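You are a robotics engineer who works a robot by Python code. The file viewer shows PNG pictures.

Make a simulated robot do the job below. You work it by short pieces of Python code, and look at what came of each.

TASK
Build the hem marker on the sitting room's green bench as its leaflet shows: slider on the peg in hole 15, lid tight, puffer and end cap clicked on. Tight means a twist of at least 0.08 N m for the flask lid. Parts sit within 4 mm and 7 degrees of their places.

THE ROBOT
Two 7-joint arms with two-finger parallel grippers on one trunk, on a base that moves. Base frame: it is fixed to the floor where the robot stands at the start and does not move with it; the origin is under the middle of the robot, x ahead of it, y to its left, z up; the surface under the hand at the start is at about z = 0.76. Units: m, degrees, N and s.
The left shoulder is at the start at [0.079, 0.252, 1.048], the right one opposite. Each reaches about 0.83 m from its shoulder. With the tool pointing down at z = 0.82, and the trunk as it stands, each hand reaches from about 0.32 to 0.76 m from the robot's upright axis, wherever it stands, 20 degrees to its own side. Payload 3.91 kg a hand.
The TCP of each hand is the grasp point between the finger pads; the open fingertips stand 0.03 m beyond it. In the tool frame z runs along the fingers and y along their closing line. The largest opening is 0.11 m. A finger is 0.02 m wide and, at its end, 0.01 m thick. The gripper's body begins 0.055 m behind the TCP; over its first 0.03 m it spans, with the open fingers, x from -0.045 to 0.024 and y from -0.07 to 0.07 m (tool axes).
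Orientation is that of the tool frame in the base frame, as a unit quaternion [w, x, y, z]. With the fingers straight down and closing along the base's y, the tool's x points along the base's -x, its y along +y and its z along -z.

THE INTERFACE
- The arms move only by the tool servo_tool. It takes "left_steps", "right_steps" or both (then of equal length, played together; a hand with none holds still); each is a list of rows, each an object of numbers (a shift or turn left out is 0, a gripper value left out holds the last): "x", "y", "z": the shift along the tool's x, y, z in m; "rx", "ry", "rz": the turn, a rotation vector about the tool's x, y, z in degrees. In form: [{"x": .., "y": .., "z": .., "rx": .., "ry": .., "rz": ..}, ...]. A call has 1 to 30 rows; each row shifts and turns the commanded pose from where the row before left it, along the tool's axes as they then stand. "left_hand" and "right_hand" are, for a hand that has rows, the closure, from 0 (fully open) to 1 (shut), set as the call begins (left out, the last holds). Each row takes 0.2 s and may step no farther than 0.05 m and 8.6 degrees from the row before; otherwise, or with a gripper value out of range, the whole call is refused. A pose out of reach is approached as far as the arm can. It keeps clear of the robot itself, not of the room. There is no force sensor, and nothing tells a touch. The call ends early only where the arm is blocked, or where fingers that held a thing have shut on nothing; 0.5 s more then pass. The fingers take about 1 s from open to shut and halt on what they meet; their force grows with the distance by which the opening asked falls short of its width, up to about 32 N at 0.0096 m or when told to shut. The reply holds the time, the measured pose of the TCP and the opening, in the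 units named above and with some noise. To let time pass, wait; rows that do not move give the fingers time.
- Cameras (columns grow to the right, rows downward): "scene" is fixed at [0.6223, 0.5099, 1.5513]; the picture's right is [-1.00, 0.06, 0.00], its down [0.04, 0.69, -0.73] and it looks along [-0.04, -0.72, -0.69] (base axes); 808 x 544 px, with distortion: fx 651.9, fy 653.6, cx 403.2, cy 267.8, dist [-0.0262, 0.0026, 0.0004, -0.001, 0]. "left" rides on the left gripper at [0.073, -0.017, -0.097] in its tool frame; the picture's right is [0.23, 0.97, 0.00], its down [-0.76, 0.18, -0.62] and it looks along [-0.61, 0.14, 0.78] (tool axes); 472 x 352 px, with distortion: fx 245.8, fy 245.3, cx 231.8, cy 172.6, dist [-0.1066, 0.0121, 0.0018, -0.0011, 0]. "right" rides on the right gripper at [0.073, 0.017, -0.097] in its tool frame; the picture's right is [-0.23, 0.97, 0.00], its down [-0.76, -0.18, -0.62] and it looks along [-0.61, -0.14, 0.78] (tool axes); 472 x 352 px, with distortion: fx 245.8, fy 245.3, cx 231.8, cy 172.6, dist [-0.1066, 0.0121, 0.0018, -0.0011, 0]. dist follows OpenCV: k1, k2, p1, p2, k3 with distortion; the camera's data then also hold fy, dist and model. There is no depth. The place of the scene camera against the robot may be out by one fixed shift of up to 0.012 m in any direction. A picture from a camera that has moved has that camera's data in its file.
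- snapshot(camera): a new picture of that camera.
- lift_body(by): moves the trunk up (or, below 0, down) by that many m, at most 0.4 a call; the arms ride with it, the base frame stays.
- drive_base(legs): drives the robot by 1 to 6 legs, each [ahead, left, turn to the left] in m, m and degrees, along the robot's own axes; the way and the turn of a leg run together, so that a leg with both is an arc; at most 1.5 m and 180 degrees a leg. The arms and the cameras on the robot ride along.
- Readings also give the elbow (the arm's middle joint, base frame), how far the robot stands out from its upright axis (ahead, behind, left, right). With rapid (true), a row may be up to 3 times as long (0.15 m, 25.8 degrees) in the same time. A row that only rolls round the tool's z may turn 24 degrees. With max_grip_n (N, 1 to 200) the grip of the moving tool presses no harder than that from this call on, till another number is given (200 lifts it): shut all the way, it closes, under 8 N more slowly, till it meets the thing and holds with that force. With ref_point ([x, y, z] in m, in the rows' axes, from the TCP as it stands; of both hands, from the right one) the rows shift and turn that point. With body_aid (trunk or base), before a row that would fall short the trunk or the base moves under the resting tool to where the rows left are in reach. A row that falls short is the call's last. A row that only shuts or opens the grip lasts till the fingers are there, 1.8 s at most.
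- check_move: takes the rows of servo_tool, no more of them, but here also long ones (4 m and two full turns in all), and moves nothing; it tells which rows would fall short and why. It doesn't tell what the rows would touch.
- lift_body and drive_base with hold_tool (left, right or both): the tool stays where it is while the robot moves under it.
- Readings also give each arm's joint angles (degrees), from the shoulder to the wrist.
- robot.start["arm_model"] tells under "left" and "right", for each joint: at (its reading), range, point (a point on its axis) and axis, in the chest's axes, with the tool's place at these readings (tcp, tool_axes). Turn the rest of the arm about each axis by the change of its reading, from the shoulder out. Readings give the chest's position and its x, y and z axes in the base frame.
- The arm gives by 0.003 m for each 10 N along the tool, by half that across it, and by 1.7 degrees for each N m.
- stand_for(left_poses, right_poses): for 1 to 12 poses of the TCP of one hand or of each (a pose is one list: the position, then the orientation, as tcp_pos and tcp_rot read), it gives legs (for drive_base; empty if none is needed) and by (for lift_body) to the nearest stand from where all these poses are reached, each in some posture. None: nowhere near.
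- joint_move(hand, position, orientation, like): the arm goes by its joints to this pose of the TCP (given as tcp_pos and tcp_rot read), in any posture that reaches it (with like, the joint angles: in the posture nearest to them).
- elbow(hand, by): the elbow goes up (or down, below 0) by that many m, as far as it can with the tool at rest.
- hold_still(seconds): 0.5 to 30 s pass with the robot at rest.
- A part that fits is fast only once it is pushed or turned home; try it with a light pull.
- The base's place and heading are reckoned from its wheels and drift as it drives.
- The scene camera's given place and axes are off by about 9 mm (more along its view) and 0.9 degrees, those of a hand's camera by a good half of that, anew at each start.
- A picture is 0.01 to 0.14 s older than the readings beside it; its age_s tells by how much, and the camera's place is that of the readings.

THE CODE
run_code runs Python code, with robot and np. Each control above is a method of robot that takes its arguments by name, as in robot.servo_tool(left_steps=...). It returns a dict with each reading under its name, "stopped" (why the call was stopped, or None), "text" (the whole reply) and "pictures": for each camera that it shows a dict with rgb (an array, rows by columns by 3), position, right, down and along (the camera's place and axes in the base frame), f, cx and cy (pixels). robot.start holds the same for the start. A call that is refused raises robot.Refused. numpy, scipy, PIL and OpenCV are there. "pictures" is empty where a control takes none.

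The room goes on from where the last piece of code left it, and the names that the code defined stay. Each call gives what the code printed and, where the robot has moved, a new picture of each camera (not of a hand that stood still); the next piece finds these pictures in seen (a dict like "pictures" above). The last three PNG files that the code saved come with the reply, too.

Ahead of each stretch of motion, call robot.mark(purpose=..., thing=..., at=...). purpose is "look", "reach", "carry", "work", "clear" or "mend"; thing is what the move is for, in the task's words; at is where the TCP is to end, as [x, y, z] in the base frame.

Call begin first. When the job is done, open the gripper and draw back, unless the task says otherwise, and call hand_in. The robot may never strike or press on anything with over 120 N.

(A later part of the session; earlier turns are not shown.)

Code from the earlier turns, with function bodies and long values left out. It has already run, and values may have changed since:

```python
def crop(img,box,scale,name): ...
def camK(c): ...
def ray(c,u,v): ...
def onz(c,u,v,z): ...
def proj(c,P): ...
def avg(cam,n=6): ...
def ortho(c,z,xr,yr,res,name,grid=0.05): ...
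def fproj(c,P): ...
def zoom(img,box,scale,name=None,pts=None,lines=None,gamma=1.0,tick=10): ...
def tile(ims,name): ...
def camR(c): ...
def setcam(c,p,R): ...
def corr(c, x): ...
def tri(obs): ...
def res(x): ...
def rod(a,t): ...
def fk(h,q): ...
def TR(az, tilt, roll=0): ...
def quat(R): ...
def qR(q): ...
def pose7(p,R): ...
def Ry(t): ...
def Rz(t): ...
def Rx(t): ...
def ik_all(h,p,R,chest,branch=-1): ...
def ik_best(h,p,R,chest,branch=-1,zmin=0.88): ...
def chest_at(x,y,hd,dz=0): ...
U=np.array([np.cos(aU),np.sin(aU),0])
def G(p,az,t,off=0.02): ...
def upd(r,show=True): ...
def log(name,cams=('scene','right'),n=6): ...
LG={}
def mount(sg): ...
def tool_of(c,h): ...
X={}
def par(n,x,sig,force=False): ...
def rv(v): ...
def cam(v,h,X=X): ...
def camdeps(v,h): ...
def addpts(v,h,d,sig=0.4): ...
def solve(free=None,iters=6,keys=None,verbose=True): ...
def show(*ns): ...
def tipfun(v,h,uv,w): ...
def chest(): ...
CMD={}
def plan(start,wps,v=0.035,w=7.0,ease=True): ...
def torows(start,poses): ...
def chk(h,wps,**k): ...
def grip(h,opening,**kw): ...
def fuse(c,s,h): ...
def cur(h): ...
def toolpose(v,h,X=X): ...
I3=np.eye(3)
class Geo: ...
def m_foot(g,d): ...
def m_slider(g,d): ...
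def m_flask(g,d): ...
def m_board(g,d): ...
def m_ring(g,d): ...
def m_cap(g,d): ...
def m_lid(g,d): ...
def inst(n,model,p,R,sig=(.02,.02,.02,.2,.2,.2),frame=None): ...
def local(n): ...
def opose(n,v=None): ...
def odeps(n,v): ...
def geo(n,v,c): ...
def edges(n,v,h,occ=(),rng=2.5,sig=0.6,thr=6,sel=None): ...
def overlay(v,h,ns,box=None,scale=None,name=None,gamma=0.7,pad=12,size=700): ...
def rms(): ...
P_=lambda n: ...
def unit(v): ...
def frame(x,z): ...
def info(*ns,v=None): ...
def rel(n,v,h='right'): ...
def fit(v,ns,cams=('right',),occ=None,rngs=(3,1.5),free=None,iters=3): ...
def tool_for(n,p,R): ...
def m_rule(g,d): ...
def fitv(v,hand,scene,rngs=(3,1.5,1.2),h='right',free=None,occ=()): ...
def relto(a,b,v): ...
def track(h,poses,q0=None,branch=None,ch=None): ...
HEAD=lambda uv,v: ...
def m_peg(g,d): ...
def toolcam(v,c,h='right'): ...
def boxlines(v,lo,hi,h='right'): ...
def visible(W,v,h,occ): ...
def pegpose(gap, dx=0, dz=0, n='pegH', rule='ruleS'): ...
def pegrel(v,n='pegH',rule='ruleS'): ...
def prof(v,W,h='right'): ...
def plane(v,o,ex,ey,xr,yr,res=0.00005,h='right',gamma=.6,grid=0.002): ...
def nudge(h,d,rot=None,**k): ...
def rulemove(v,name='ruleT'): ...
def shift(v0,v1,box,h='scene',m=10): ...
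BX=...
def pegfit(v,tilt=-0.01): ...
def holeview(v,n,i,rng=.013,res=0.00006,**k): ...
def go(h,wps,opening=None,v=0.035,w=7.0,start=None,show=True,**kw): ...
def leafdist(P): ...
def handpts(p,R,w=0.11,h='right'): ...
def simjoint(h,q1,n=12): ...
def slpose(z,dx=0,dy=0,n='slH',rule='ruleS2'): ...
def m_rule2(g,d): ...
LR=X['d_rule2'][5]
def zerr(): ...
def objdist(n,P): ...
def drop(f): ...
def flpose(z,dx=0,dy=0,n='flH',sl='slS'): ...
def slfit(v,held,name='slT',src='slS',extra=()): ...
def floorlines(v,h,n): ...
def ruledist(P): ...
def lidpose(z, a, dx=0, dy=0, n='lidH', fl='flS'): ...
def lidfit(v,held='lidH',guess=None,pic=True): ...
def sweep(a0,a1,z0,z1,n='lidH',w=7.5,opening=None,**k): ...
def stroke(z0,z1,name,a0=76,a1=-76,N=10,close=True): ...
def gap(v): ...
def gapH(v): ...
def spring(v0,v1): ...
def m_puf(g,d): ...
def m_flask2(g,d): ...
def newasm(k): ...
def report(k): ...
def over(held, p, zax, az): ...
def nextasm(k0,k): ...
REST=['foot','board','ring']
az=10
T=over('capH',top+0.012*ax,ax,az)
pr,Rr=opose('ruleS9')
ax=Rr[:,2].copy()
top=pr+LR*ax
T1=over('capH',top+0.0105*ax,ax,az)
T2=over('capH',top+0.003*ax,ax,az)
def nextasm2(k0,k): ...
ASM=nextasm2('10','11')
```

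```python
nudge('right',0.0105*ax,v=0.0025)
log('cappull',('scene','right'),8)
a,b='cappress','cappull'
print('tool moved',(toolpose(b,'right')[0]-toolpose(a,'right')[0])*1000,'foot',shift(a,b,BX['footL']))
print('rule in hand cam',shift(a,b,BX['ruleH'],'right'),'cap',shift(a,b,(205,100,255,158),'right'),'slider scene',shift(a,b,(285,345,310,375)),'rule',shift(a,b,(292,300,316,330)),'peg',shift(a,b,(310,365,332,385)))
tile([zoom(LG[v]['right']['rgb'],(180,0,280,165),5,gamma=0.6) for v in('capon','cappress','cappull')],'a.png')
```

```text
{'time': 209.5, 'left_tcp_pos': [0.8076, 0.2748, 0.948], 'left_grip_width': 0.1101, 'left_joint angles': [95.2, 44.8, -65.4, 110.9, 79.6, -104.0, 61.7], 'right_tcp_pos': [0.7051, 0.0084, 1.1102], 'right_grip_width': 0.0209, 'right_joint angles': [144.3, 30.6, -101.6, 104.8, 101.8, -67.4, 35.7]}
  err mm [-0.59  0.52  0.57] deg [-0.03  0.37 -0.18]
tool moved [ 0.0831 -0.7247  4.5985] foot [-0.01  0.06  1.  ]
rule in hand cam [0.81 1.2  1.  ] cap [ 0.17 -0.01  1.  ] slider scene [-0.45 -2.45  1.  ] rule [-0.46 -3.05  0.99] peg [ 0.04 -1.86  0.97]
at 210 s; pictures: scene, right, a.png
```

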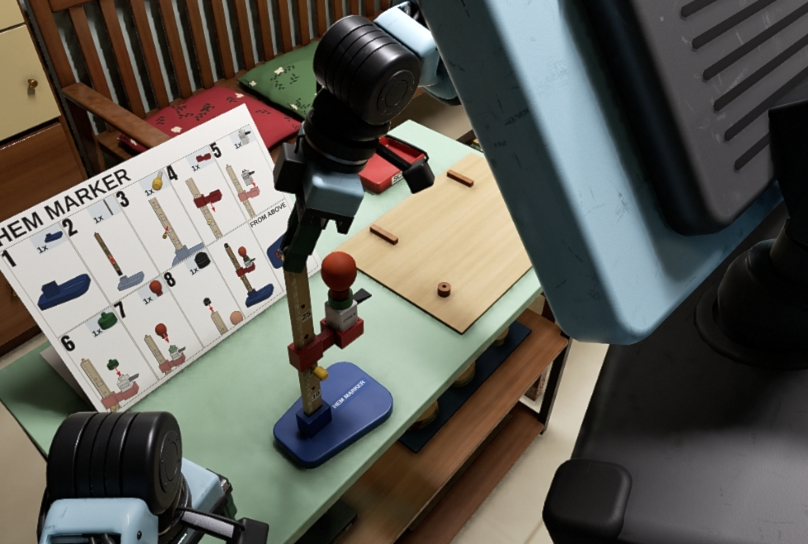

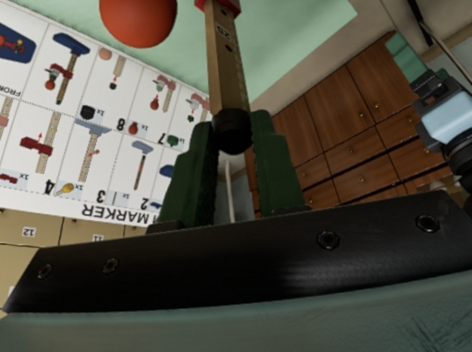

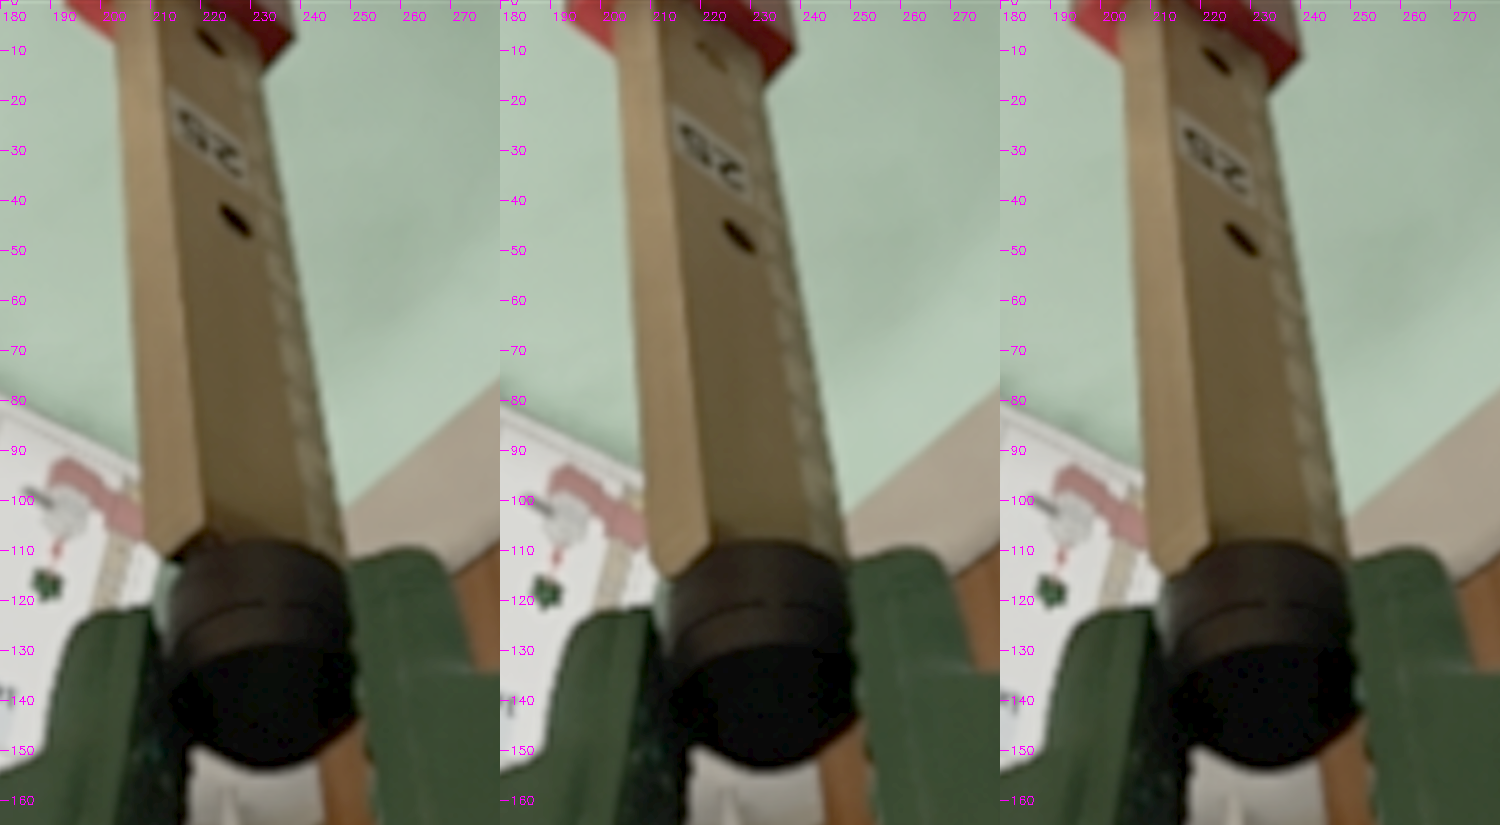

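```python
nudge('right',-0.0068*ax,v=0.002)
log('capset',('scene','right'),8)
a,b='cappress','capset'
print('tool moved',(toolpose(b,'right')[0]-toolpose(a,'right')[0])*1000,'foot',shift(a,b,BX['footL']))
print('slider scene',shift(a,b,(285,345,310,375)),'rule',shift(a,b,(292,300,316,330)),'peg',shift(a,b,(310,365,332,385)))
for v in('pegapp','pegin7','pegback'):
    p,R=toolpose(v,'right'); print(v,p,R[:,2],'tilt',np.degrees(np.arccos(-R[2,2])),'y',R[:,1],LG[v]['st']['right_joint angles'])
print(local('pegH')); print(cur('left'))
pp,Rp=opose('pegS11'); print(pp,Rp[:,2])
for t in(30,35,40,45,55):
    for h in('right','left'):
        print(t,h,end=' '); track(h,[G(pp+0.007*Rp[:,2],-44.5,t,0.022)])
tile([LG['pegin7']['scene']['rgb'],LG['pegin7']['right']['rgb']],'a.png')
```

```text
{'time': 210.6, 'left_tcp_pos': [0.8073, 0.275, 0.948], 'left_grip_width': 0.1101, 'left_joint angles': [95.1, 44.8, -65.5, 110.9, 79.6, -104.0, 61.7], 'right_tcp_pos': [0.7077, 0.0083, 1.1056], 'right_grip_width': 0.0209, 'right_joint angles': [143.9, 30.6, -101.8, 105.1, 101.1, -66.9, 36.0]}
  err mm [1.25 0.04 3.28] deg [-0.13  0.17 -0.19]
tool moved [ 1.9908 -1.1085  0.5115] foot [-0.02  0.    1.  ]
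slider scene [-0.16 -0.19  1.  ] rule [-0.34 -0.32  1.  ] peg [-0.11 -0.11  1.  ]
pegapp [0.6422 0.0344 0.9405] [ 0.2729 -0.2455 -0.9302] tilt 21.537540308592742 y [0.6816 0.7317 0.0068] [118.0, 24.2, -97.8, 120.2, -112.0, 90.4, -68.5]
pegin7 [0.6981 0.0325 0.9353] [ 0.2589 -0.2473 -0.9337] tilt 20.981582530006865 y [ 0.6884  0.7253 -0.0013] [117.1, 19.1, -97.4, 106.9, -111.2, 87.9, -75.8]
pegback [0.635  0.0297 0.9479] [ 0.2631 -0.2477 -0.9324] tilt 21.181645548721768 y [0.6887 0.7251 0.0017] [119.2, 25.5, -97.6, 121.5, -110.4, 90.8, -68.1]
(array([0.0099, 0.    , 0.0241]), array([[ 0.011 ,  0.3634, -0.9316],
       [-0.9999,  0.003 , -0.0107],
       [-0.0011,  0.9316,  0.3634]]))
(array([0.8072, 0.2747, 0.9482]), array([[-0.8778,  0.4791,  0.0001],
       [ 0.4791,  0.8778,  0.    ],
       [-0.    ,  0.0001, -1.    ]]))
[0.6928 0.0346 0.9069] [ 0.7121 -0.6995  0.0601]
30 right [0.69  0.037 0.926] [ 140.    7. -125.  112.   73.  -66.  124.] 22 [ 0.48 -0.11  1.27]
30 left [0.69  0.037 0.926] [  85.    8.  -69.  106.   34. -101.   64.] 14 [0.73 0.38 0.99]
35 right [0.689 0.038 0.925] [ 141.    5. -127.  114.   69.  -68.  130.] 20 [ 0.49 -0.09  1.28]
35 left [0.689 0.038 0.925] [ 83.   9. -70. 109.  29. -99.  64.] 16 [0.72 0.38 0.98]
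40 right [0.688 0.04  0.924] [ 142.    2. -129.  115.   64.  -70.  136.] 18 [ 0.5  -0.08  1.28]
40 left [0.688 0.04  0.924] [ 78.   8. -68. 112.  20. -99.  62.] 16 [0.71 0.39 0.95]
45 right [0.687 0.041 0.923] [ 142.   -1. -131.  117.   61.  -73.  141.] 16 [ 0.5  -0.06  1.28]
45 left [0.687 0.041 0.923] [ 76.   9. -69. 114.  13. -97.  62.] 18 [0.71 0.4  0.94]
55 right [0.685 0.042 0.92 ] [ 140.   -6. -133.  118.   54.  -83.  149.] 14 [ 0.52 -0.04  1.26]
55 left [0.685 0.042 0.92 ] [ 72.  11. -72. 117.  -0. -92.  62.] 23 [0.69 0.41 0.92]
at 211 s; pictures: scene, right, a.png
```

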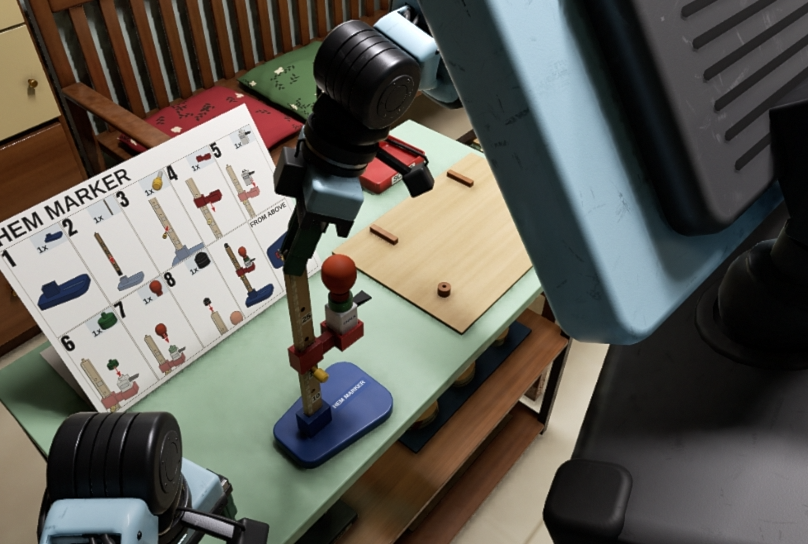

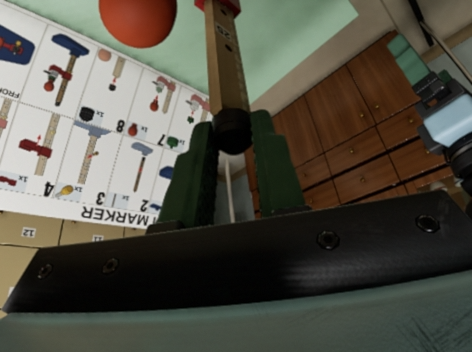

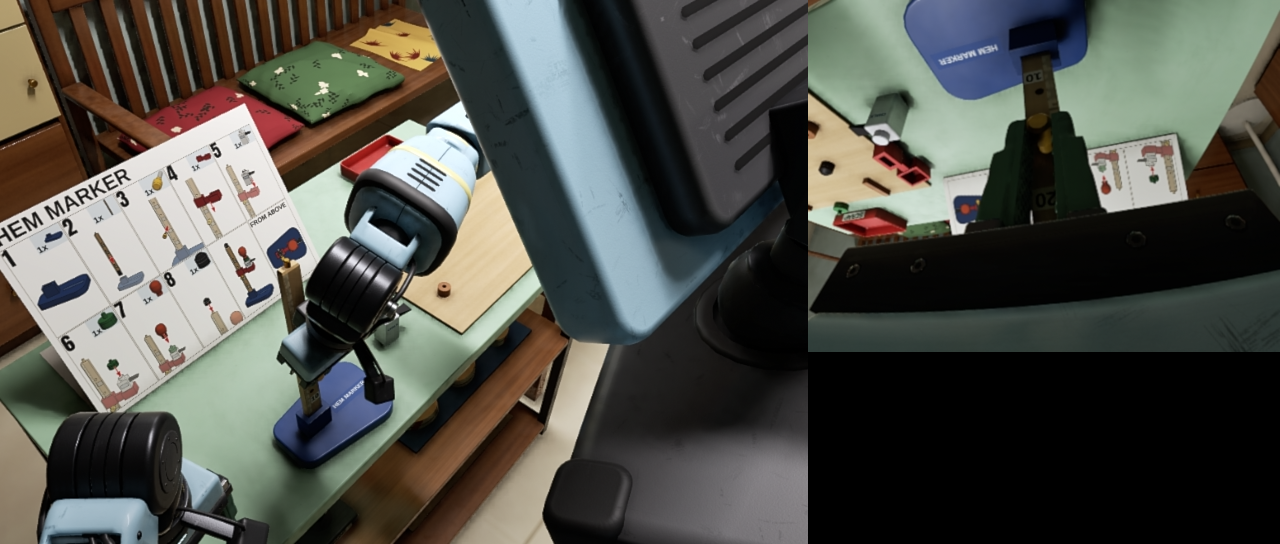

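```python
pf,Rf=opose('foot'); nb=Rf[:,1].copy(); nb[2]=0; nb/=np.linalg.norm(nb)
pp,Rp=opose('pegS9')
EDGE=np.array([-0.0095,0,0.0295])
def pushpose(p,t=50): R=TR(-44.5,t); return p-R@EDGE,R
p0,R0=CMD['right']; back=(p0-0.038*R0[:,2],R0)
prep=pushpose(pp-0.010*nb)
wps=[G(pp-0.055*nb+[0,0,0.135],-16,36,0.03),G(pp-0.045*nb+[0,0,0.03],-41,48,0.03),prep]
ps=plan(back,wps,v=0.01)
for n in('pufS9','ruleS9','flS9','slS9','pegS9'): print(n,round(min(objdist(n,handpts(p,R,0.03)) for p,R in ps),4))
chk('right',[back]+wps); track('right',plan(back,wps)[::2])
```

```text
pufS9 0.0435
ruleS9 0.021
flS9 0.0263
slS9 0.0227
pegS9 0.0113
12 rows: every row is in reach
[0.681 0.016 1.131] [147.  33. -99. 111. 101. -69.  43.] 23 [ 0.37 -0.2   1.3 ]
[0.649 0.059 1.101] [ 148.   29. -100.  125.   87.  -70.   75.] 19 [ 0.38 -0.19  1.31]
[0.636 0.077 1.064] [ 146.   23. -103.  131.   74.  -75.  101.] 13 [ 0.42 -0.16  1.3 ]
[0.638 0.079 1.014] [ 144.   13. -112.  132.   64.  -82.  123.] 12 [ 0.46 -0.12  1.3 ]
[0.644 0.08  0.959] [ 143.   -1. -122.  127.   61.  -85.  144.] 17 [ 0.5  -0.06  1.28]
[0.665 0.061 0.919] [ 136.   -2. -127.  120.   55.  -87.  146.] 20 [ 0.52 -0.06  1.25]
at 211 s; pictures: scene
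```

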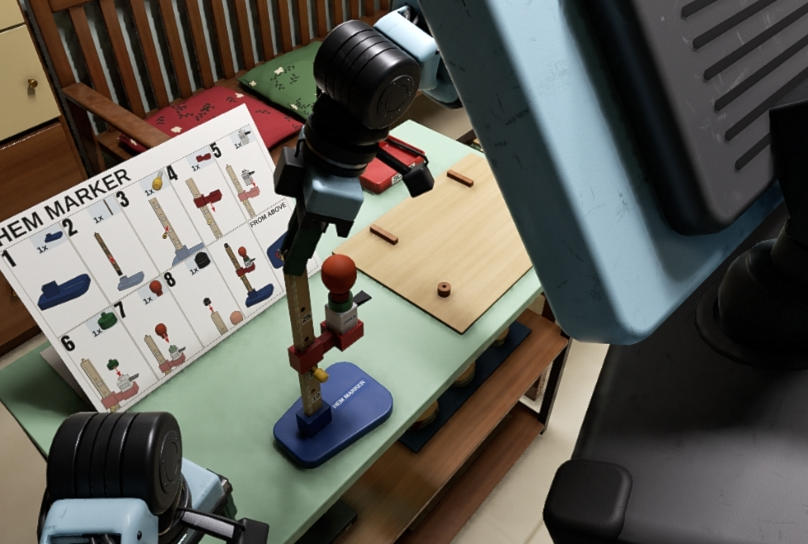

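```python
robot.mark(purpose='clear',thing='end cap',at=[float(x) for x in back[0]])
grip('right',0.04,max_grip_n=200)
go('right',[back],v=0.02)
robot.mark(purpose='mend',thing='peg',at=[float(x) for x in pushpose(pp+0.003*nb)[0]])
go('right',wps,opening=0.0)
log('pegfront',('scene','right'),8)
ASM=nextasm2('9','12'); inst('capS12','cap',[0,0,LR+0.0005],I3,sig=(.0005,.0005,.002,.02,.02,1e-4),frame='ruleS12'); ASM.append('capS12')
fitv('pegfront',ASM+['foot'],ASM+['foot'])
report('12'); relto('capS12','ruleS12',None); relto('pufS12','lidS12',None)
tp,tR=toolpose('pegfront','right'); print('edge to knob (foot axes)',Rf.T@(tp+tR@EDGE-opose('pegS12')[0])*1000)
tile([overlay('pegfront','right',ASM+['foot'],box=(130,0,330,220),size=800),overlay('pegfront','scene',ASM,box=(260,230,400,440),size=800)],'a.png')
```

```text
{'time': 211.2, 'left_tcp_pos': [0.8074, 0.275, 0.9477], 'left_grip_width': 0.1101, 'left_joint angles': [95.1, 44.8, -65.4, 110.9, 79.6, -104.0, 61.7], 'right_tcp_pos': [0.7058, 0.0094, 1.1037], 'right_grip_width': 0.0399, 'right_joint angles': [143.8, 30.6, -101.9, 105.4, 100.8, -66.7, 36.4]}
{'time': 212.2, 'left_tcp_pos': [0.8075, 0.275, 0.9476], 'left_grip_width': 0.1101, 'left_joint angles': [95.1, 44.8, -65.5, 110.9, 79.6, -103.9, 61.7], 'right_tcp_pos': [0.6926, 0.0041, 1.1387], 'right_grip_width': 0.0399, 'right_joint angles': [147.6, 32.3, -100.6, 105.5, 105.2, -69.5, 34.6]}
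  err mm [ 1.5  -0.2   0.99] deg [-0.01  0.16 -0.17]
{'time': 214.8, 'left_tcp_pos': [0.8074, 0.2749, 0.9479], 'left_grip_width': 0.1101, 'left_joint angles': [95.2, 44.8, -65.4, 110.9, 79.6, -104.0, 61.7], 'right_tcp_pos': [0.6644, 0.0598, 0.9186], 'right_grip_width': 0.0002, 'right_joint angles': [132.6, 1.0, -124.0, 120.4, 53.0, -90.5, 142.7]}
  err mm [-0.2  -1.46  0.06] deg [ 0.02 -0.   -0.02]
ruleS12 in foot [ -0.41  -0.22 -33.18] deg [-0.14  1.02 -0.01]
slS12 in ruleS12 [ -0.1    0.22 132.48] deg [ 0.38  0.95 -0.34]
flS12 in slS12 [60.09 -0.16  4.52] deg [-0.54  0.26  0.19]
lidS12 in flS12 [-0.35  0.47 51.97] deg [-0.11 -0.15  0.  ]
lidS12 in foot [ 63.74   0.52 153.67] deg [-0.4   2.08 -0.15]
peg [-0.0001 -0.0324  0.1268]
capS12 in ruleS12 [  0.03  -0.01 292.69] deg [-0.65  0.07 -0.  ]
pufS12 in lidS12 [-0.03  0.12 15.49] deg [-0.44 -0.03  0.  ]
edge to knob (foot axes) [ 0.9396 -9.1449 -0.1907]
at 215 s; pictures: scene, right, a.png
```

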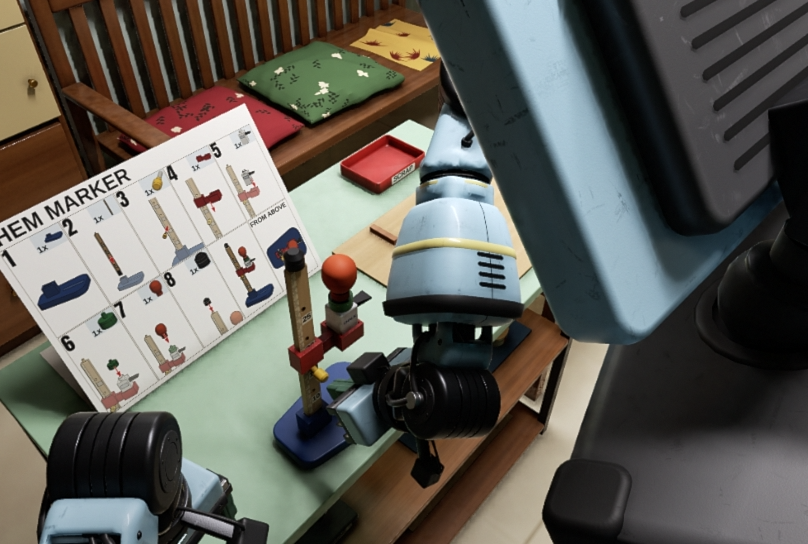

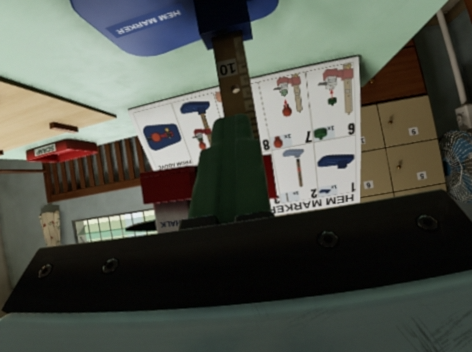

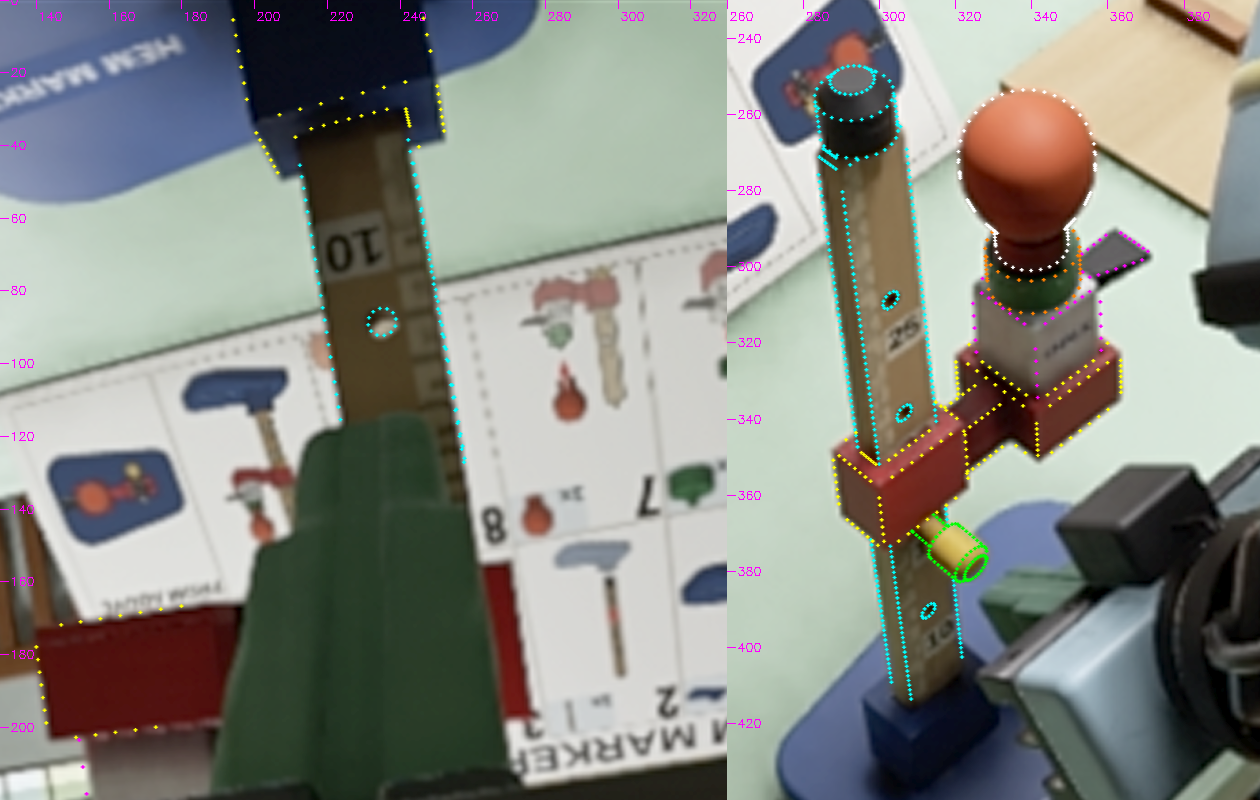

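```python
nudge('right',0.0137*nb-0.0009*Rf[:,0]+[0,0,0.0003],v=0.0025)
def pegcheck(v,k0,k):
    global ASM
    log(v,('scene','right'),8)
    ASM=nextasm2(k0,k); inst('capS'+k,'cap',*local('capS'+k0),sig=(.0002,.0002,.0005,.005,.005,1e-4),frame='ruleS'+k); ASM.append('capS'+k)
    fitv(v,ASM+['foot'],ASM+['foot'],rngs=(4,3,2,1.5,1.2))
    report(k); print('peg axis',local('pegS'+k)[1][:,2])
    a='pegfront'; print('foot',shift(a,v,BX['footL']),'slider',shift(a,v,(285,345,308,375)),'peg',shift(a,v,(311,366,324,379)),'top',shift(a,v,(283,262,308,280)))
    tp,tR=toolpose(v,'right'); print('edge to knob (foot axes)',Rf.T@(tp+tR@EDGE-opose('pegS'+k)[0])*1000)
    tile([zoom(LG[a]['scene']['rgb'],(280,335,350,405),9,gamma=0.7),zoom(LG[v]['scene']['rgb'],(280,335,350,405),9,gamma=0.7),overlay(v,'scene',ASM,box=(260,230,400,440),size=800)],'a.png')
pegcheck('pegpush','12','13')
```

```text
{'time': 216.7, 'left_tcp_pos': [0.8073, 0.2751, 0.9479], 'left_grip_width': 0.1101, 'left_joint angles': [95.2, 44.8, -65.4, 110.9, 79.6, -104.0, 61.7], 'right_tcp_pos': [0.6761, 0.0551, 0.9201], 'right_grip_width': 0.0002, 'right_joint angles': [132.6, 2.0, -124.1, 118.7, 52.5, -88.9, 140.6]}
  err mm [0.   1.65 0.87] deg [0.16 0.05 0.11]
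ruleS13 in foot [ -0.32  -0.16 -33.23] deg [-1.14  1.02 -0.14]
slS13 in ruleS13 [ -0.07   0.47 132.67] deg [ 0.81  0.94 -0.14]
flS13 in slS13 [60.14 -0.23  4.53] deg [-0.28  0.29  0.76]
lidS13 in flS13 [-0.37  0.5  51.99] deg [-0.11 -0.15  0.  ]
lidS13 in foot [ 63.89   3.47 153.82] deg [-0.71  2.1   0.48]
peg [-0.0003 -0.0332  0.1262]
peg axis [-0.031   0.9897  0.1396]
foot [ 0.05 -0.01  1.  ] slider [-1.5  -1.46  0.99] peg [-1.99 -1.43  0.96] top [-2.97 -1.61  0.92]
edge to knob (foot axes) [-2.0947  1.305   1.0874]
at 217 s; pictures: scene, right, a.png
```

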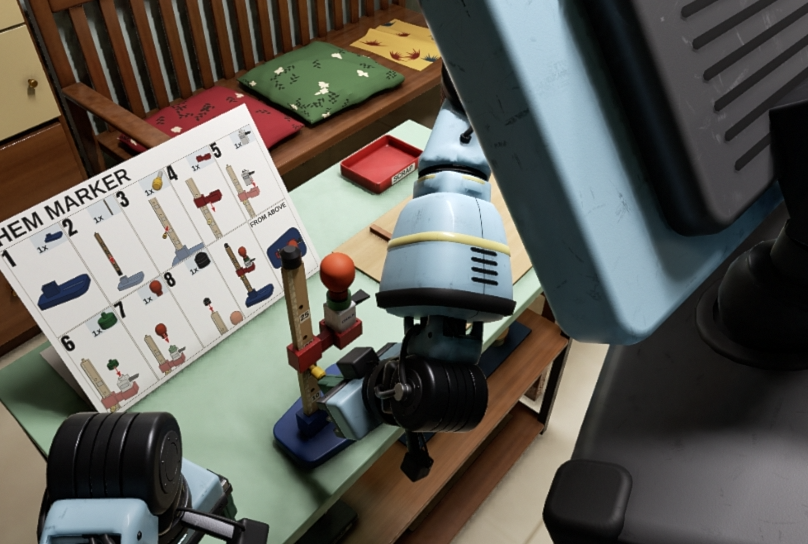

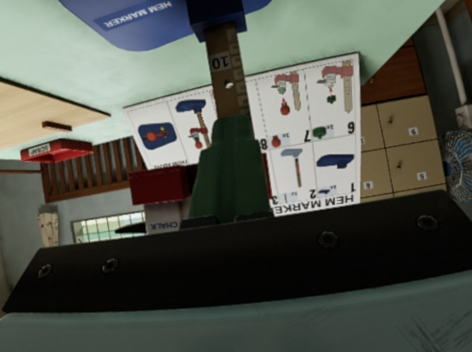

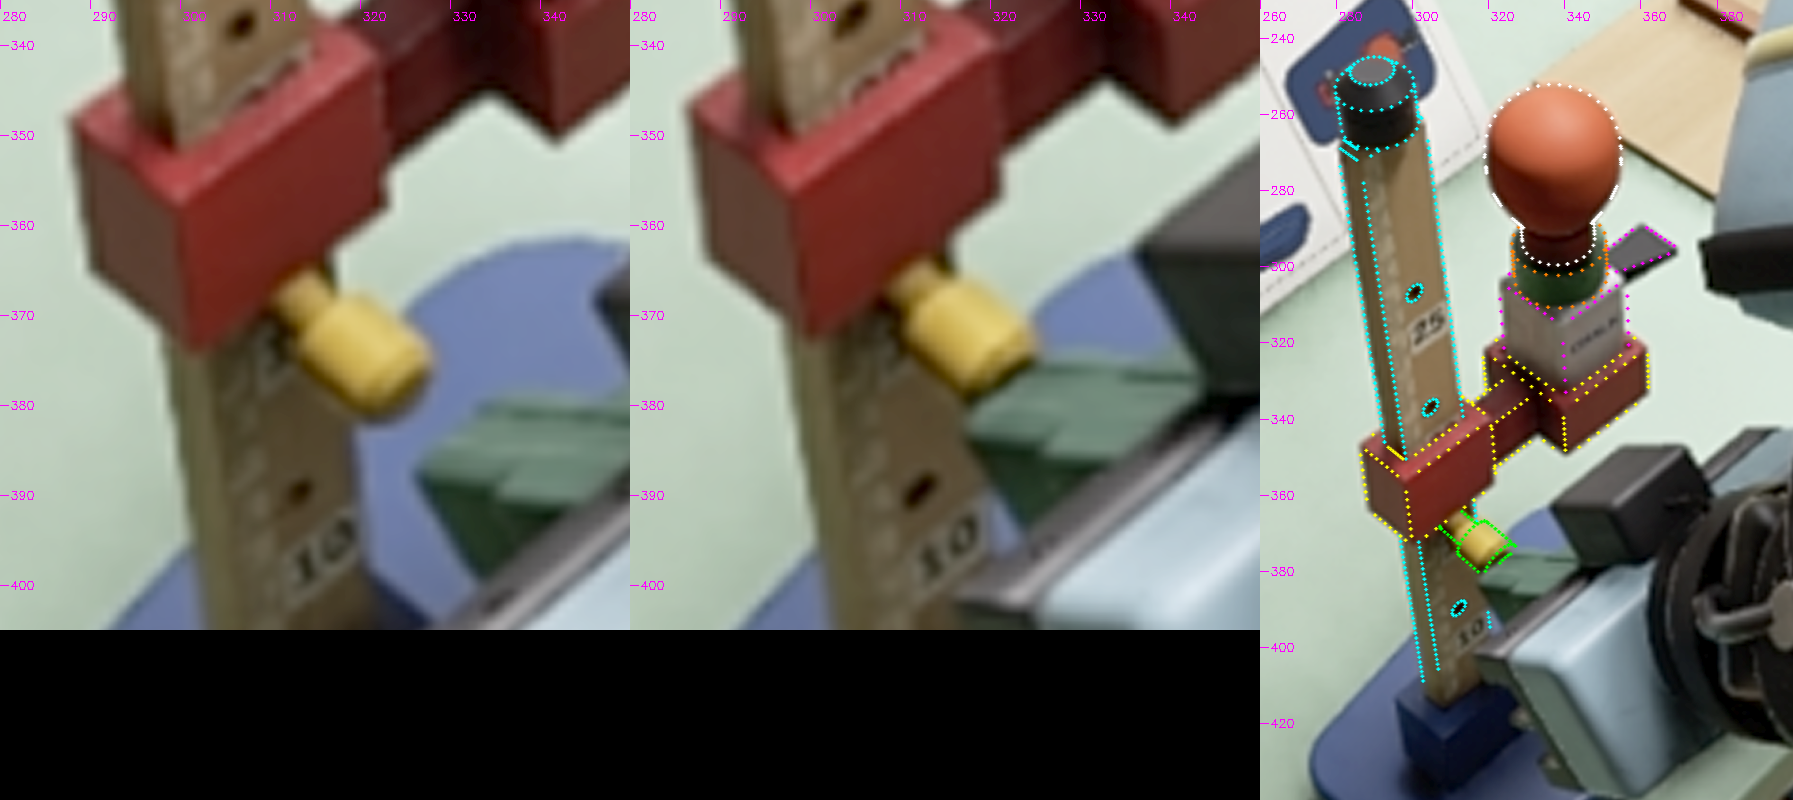

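```python
def pegfit(v,k,y0=-0.031):
    inst('pegS'+k,'peg',[-0.0002,y0,0.1270],local('pegS8')[1],sig=(.0005,.003,.0008,.02,1e-3,.015),frame='ruleS'+k)
    drop(lambda kk:'pegS'+k in kk)
    for rng in(1.5,1.2,1.0):
        edges('pegS'+k,v,'scene',occ=ASM,rng=rng,sel=lambda P:P[:,2]>0.005); solve(iters=2,free=['o_pegS'+k])
    print(v,np.round(local('pegS'+k)[0]*1000,2),local('pegS'+k)[1][:,2])
pegfit('pegfront','12',-0.032); pegfit('pegpush','13')
print(Rf.T@(toolpose('pegpush','right')[0]-toolpose('pegfront','right')[0])*1000)
print(shift('pegfront','pegpush',(310,370,320,380),m=5))
tile([overlay('pegfront','scene',['pegS12','slS12'],box=(298,355,335,390)),overlay('pegpush','scene',['pegS13','slS13'],box=(298,355,335,390))],'a.png')
```

```text
pegfront [ -0.21 -32.69 126.96] [0.007  0.9979 0.0643]
pegpush [ -0.41 -30.71 126.74] [0.0061 0.998  0.0625]
[-3.1141 11.9665  1.2443]
[-2.4  -1.67  0.99]
at 217 s; pictures: a.png
```

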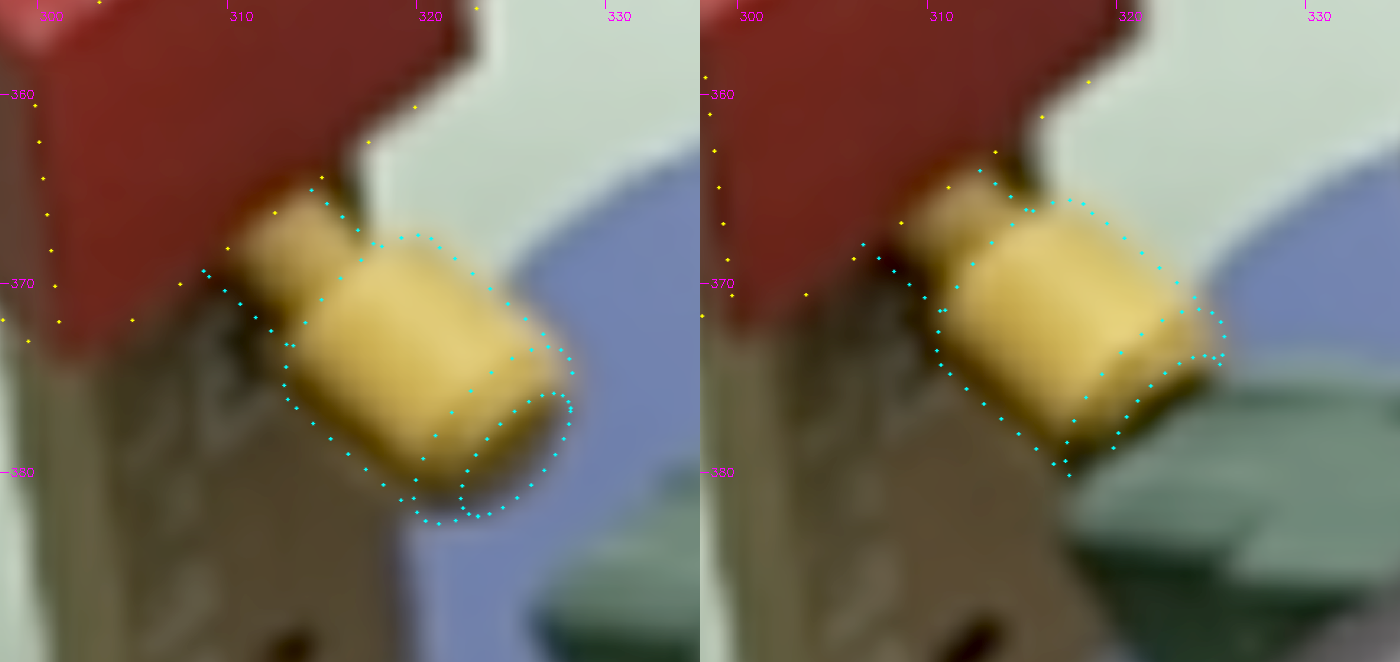

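```python
p0,R0=CMD['right']
b1=(p0-0.025*nb+[0,0,0.003],R0); b2=(p0-0.075*nb+[0,0,0.06]+0.02*U,TR(-35,25))
chk('right',[b1,b2]); track('right',[b1,b2])
print([round(min(objdist(n,handpts(p,R,0.11)) for p,R in plan(b1,[b2],v=0.01)),3) for n in ASM])
robot.mark(purpose='clear',thing='hem marker',at=[float(x) for x in b2[0]])
go('right',[b1],v=0.012)
go('right',[b2],opening=0.11,v=0.03)
log('final',('scene','right','left'),8)
ASM=nextasm2('13','14'); inst('capS14','cap',*local('capS13'),sig=(.0002,.0002,.0005,.005,.005,1e-4),frame='ruleS14'); ASM.append('capS14')
fitv('final',ASM+['foot'],ASM+['foot'],rngs=(4,3,2,1.5,1.2))
report('14'); print(local('pegS14')[1][:,2]); relto('capS14','ruleS14',None); relto('pufS14','lidS14',None)
tile([overlay('final','right',ASM+['foot'],box=(130,60,330,240),size=800),overlay('final','scene',ASM,box=(260,230,400,440),size=800)],'a.png')
zoom(LG['final']['scene']['rgb'],(130,190,410,480),4,name='b.png',gamma=0.8,tick=0);
```

```text
6 rows: every row is in reach
[0.658 0.07  0.922] [ 133.   -0. -123.  121.   54.  -91.  144.] 23 [ 0.52 -0.07  1.23]
[0.636 0.119 0.979] [ 133.   10. -103.  122.   77.  -84.  119.] 22 [ 0.49 -0.12  1.24]
[np.float64(0.053), np.float64(0.039), np.float64(0.044), np.float64(0.044), np.float64(0.049), np.float64(0.059), np.float64(0.054)]
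{'time': 217.8, 'left_tcp_pos': [0.8074, 0.275, 0.9477], 'left_grip_width': 0.1101, 'left_joint angles': [95.0, 44.8, -65.6, 110.9, 79.5, -103.8, 61.6], 'right_tcp_pos': [0.6577, 0.0711, 0.9241], 'right_grip_width': 0.0002, 'right_joint angles': [132.6, 0.0, -122.9, 121.4, 54.0, -91.9, 143.8]}
  err mm [-0.36  0.92  1.06] deg [ 0.07 -0.06  0.13]
{'time': 219.3, 'left_tcp_pos': [0.8075, 0.275, 0.9478], 'left_grip_width': 0.1101, 'left_joint angles': [95.2, 44.8, -65.4, 110.9, 79.6, -104.0, 61.7], 'right_tcp_pos': [0.6361, 0.1201, 0.9824], 'right_grip_width': 0.1099, 'right_joint angles': [137.0, 8.9, -106.3, 121.6, 79.0, -80.1, 120.2]}
  err mm [0.11 0.91 1.76] deg [ 0.1  -0.03 -0.06]
ruleS14 in foot [ -0.26  -0.21 -33.22] deg [-0.94  0.99 -0.22]
slS14 in ruleS14 [ -0.09   0.52 132.65] deg [ 0.65  0.73 -0.19]
flS14 in slS14 [60.49 -0.07  3.93] deg [-0.3   0.55  1.12]
lidS14 in flS14 [-0.4   0.53 52.05] deg [-0.12 -0.16  0.  ]
lidS14 in foot [ 64.2    3.06 153.51] deg [-0.7   2.11  0.71]
peg [-0.0007 -0.0303  0.1266]
[0.0118 0.9936 0.1127]
capS14 in ruleS14 [  0.12  -0.07 292.69] deg [-0.7   0.13  0.  ]
pufS14 in lidS14 [-0.05  0.11 15.43] deg [-0.41  0.02  0.  ]
at 219 s; pictures: scene, right, a.png, b.png
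```

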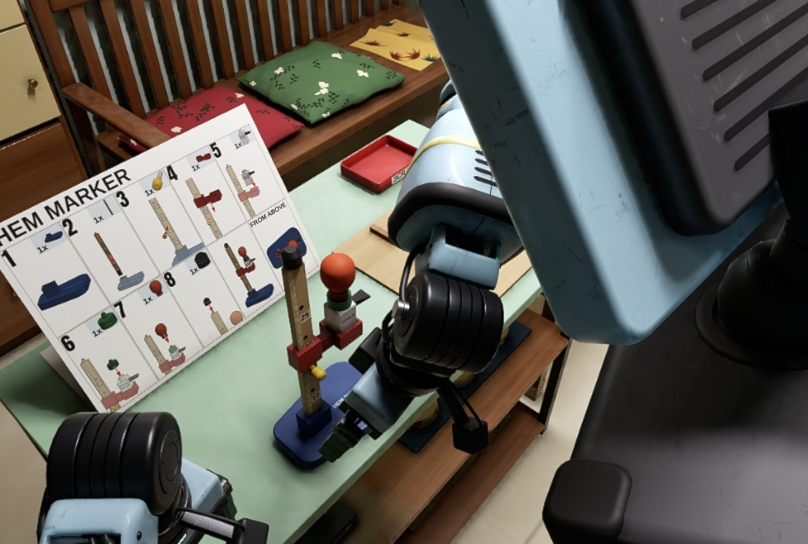

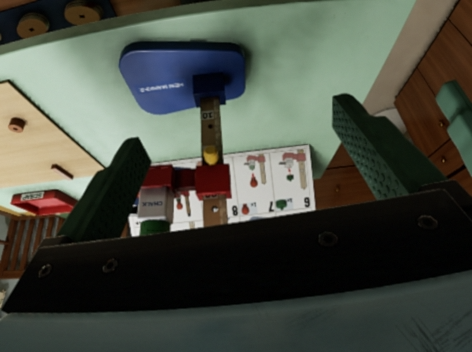

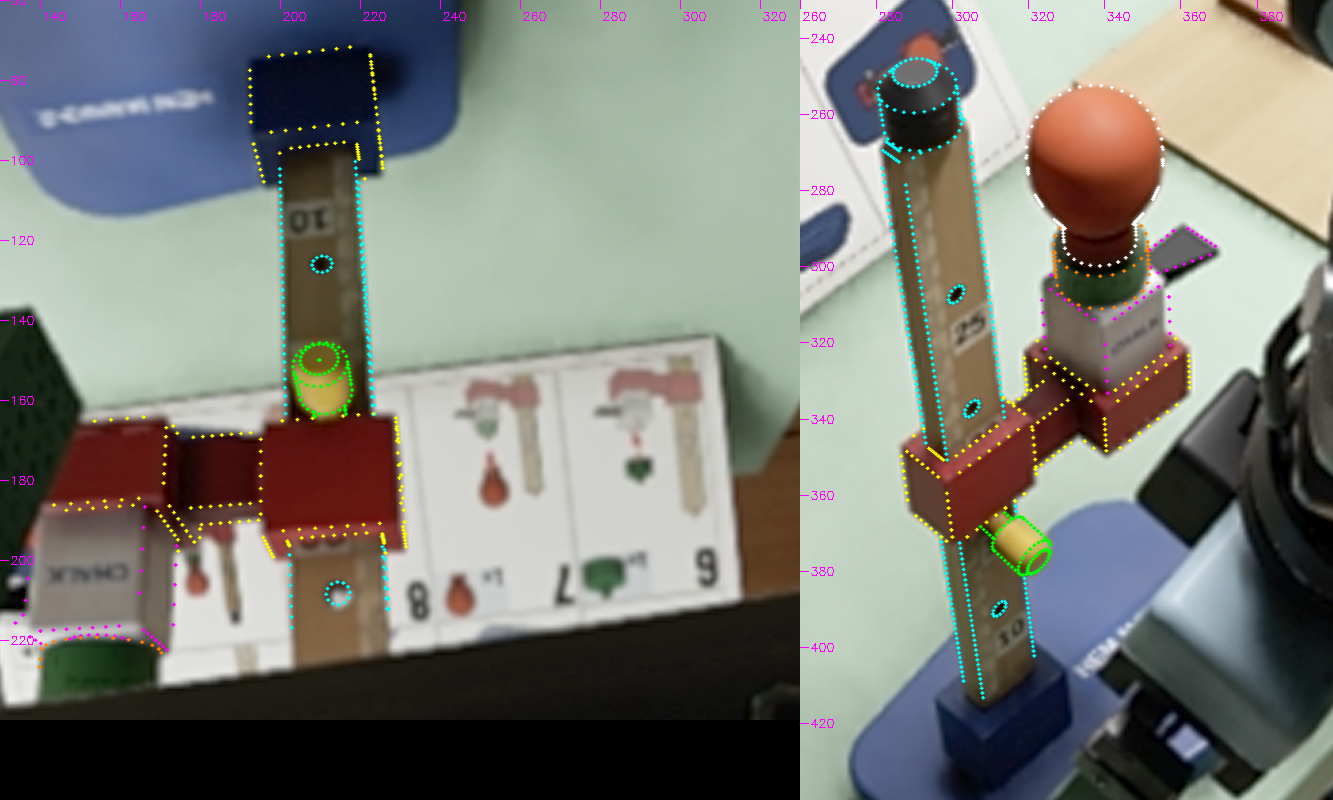

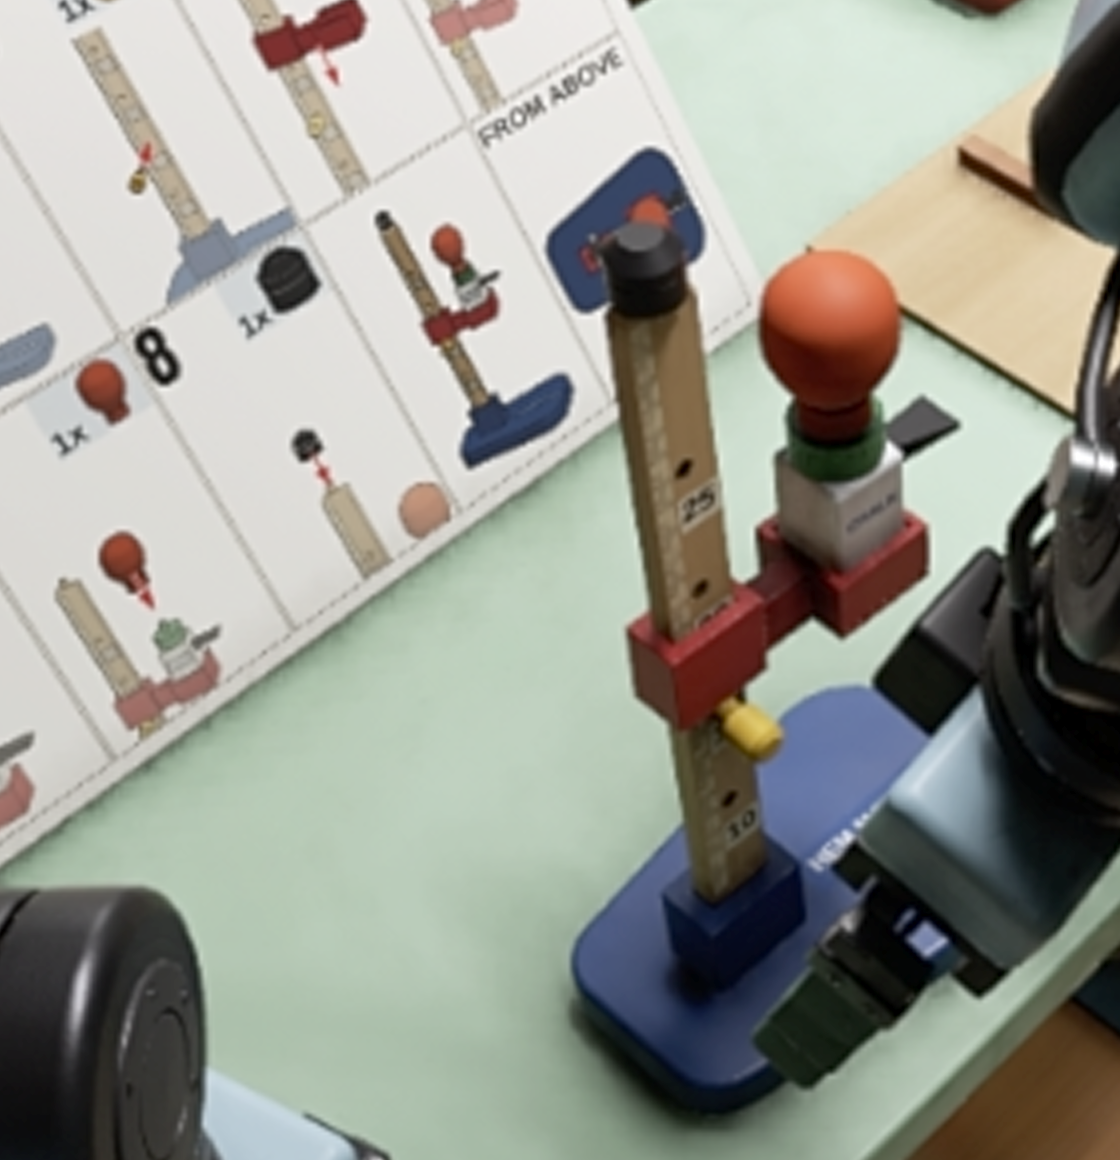

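```python
log('final2',('scene','right'),12)
inst('pegS14','peg',[-0.0003,-0.0305,0.127],local('pegS8')[1],sig=(.001,.002,.002,.02,1e-3,.02),frame='ruleS14')
for v in('final','final2'): fitv(v,ASM+['foot'],ASM+['foot'],rngs=(1.5,1.2,1.0))
report('14'); p,R=local('pegS14'); h15=X['d_rule2'][3]+0.05
print('peg droop from knob height %.1f deg, from outline %.1f deg; knob end off by %.1f mm'%(np.degrees(np.arctan2(h15-p[2],-p[1])),np.degrees(np.arccos(R[1,2])),1000*np.linalg.norm(p-[0,-0.030,h15])))
P=handpts(*toolpose('final2','right')); print('hand clear',min(objdist(n,P) for n in ASM))
print('still',shift('final','final2',(283,245,365,385)),'foot since start of build',shift('ruleback','final2',BX['footL']))
```

```text
ruleS14 in foot [ -0.26  -0.24 -33.22] deg [-0.95  1.   -0.2 ]
slS14 in ruleS14 [ -0.1    0.53 132.65] deg [ 0.66  0.68 -0.26]
flS14 in slS14 [60.61  0.02  3.81] deg [-0.29  0.54  1.17]
lidS14 in flS14 [-0.41  0.56 52.08] deg [-0.13 -0.16  0.  ]
lidS14 in foot [ 64.24   3.09 153.47] deg [-0.69  2.06  0.7 ]
peg [-0.0006 -0.0304  0.1267]
peg droop from knob height 4.7 deg, from outline 5.2 deg; knob end off by 2.6 mm
hand clear 0.06996228121830583
still [-0.  0.  1.] foot since start of build [ 0.35 -0.32  0.98]
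at 219 s; pictures: none, as the robot has not moved
```

Request:
hand_in()

```text
Handed in.
```

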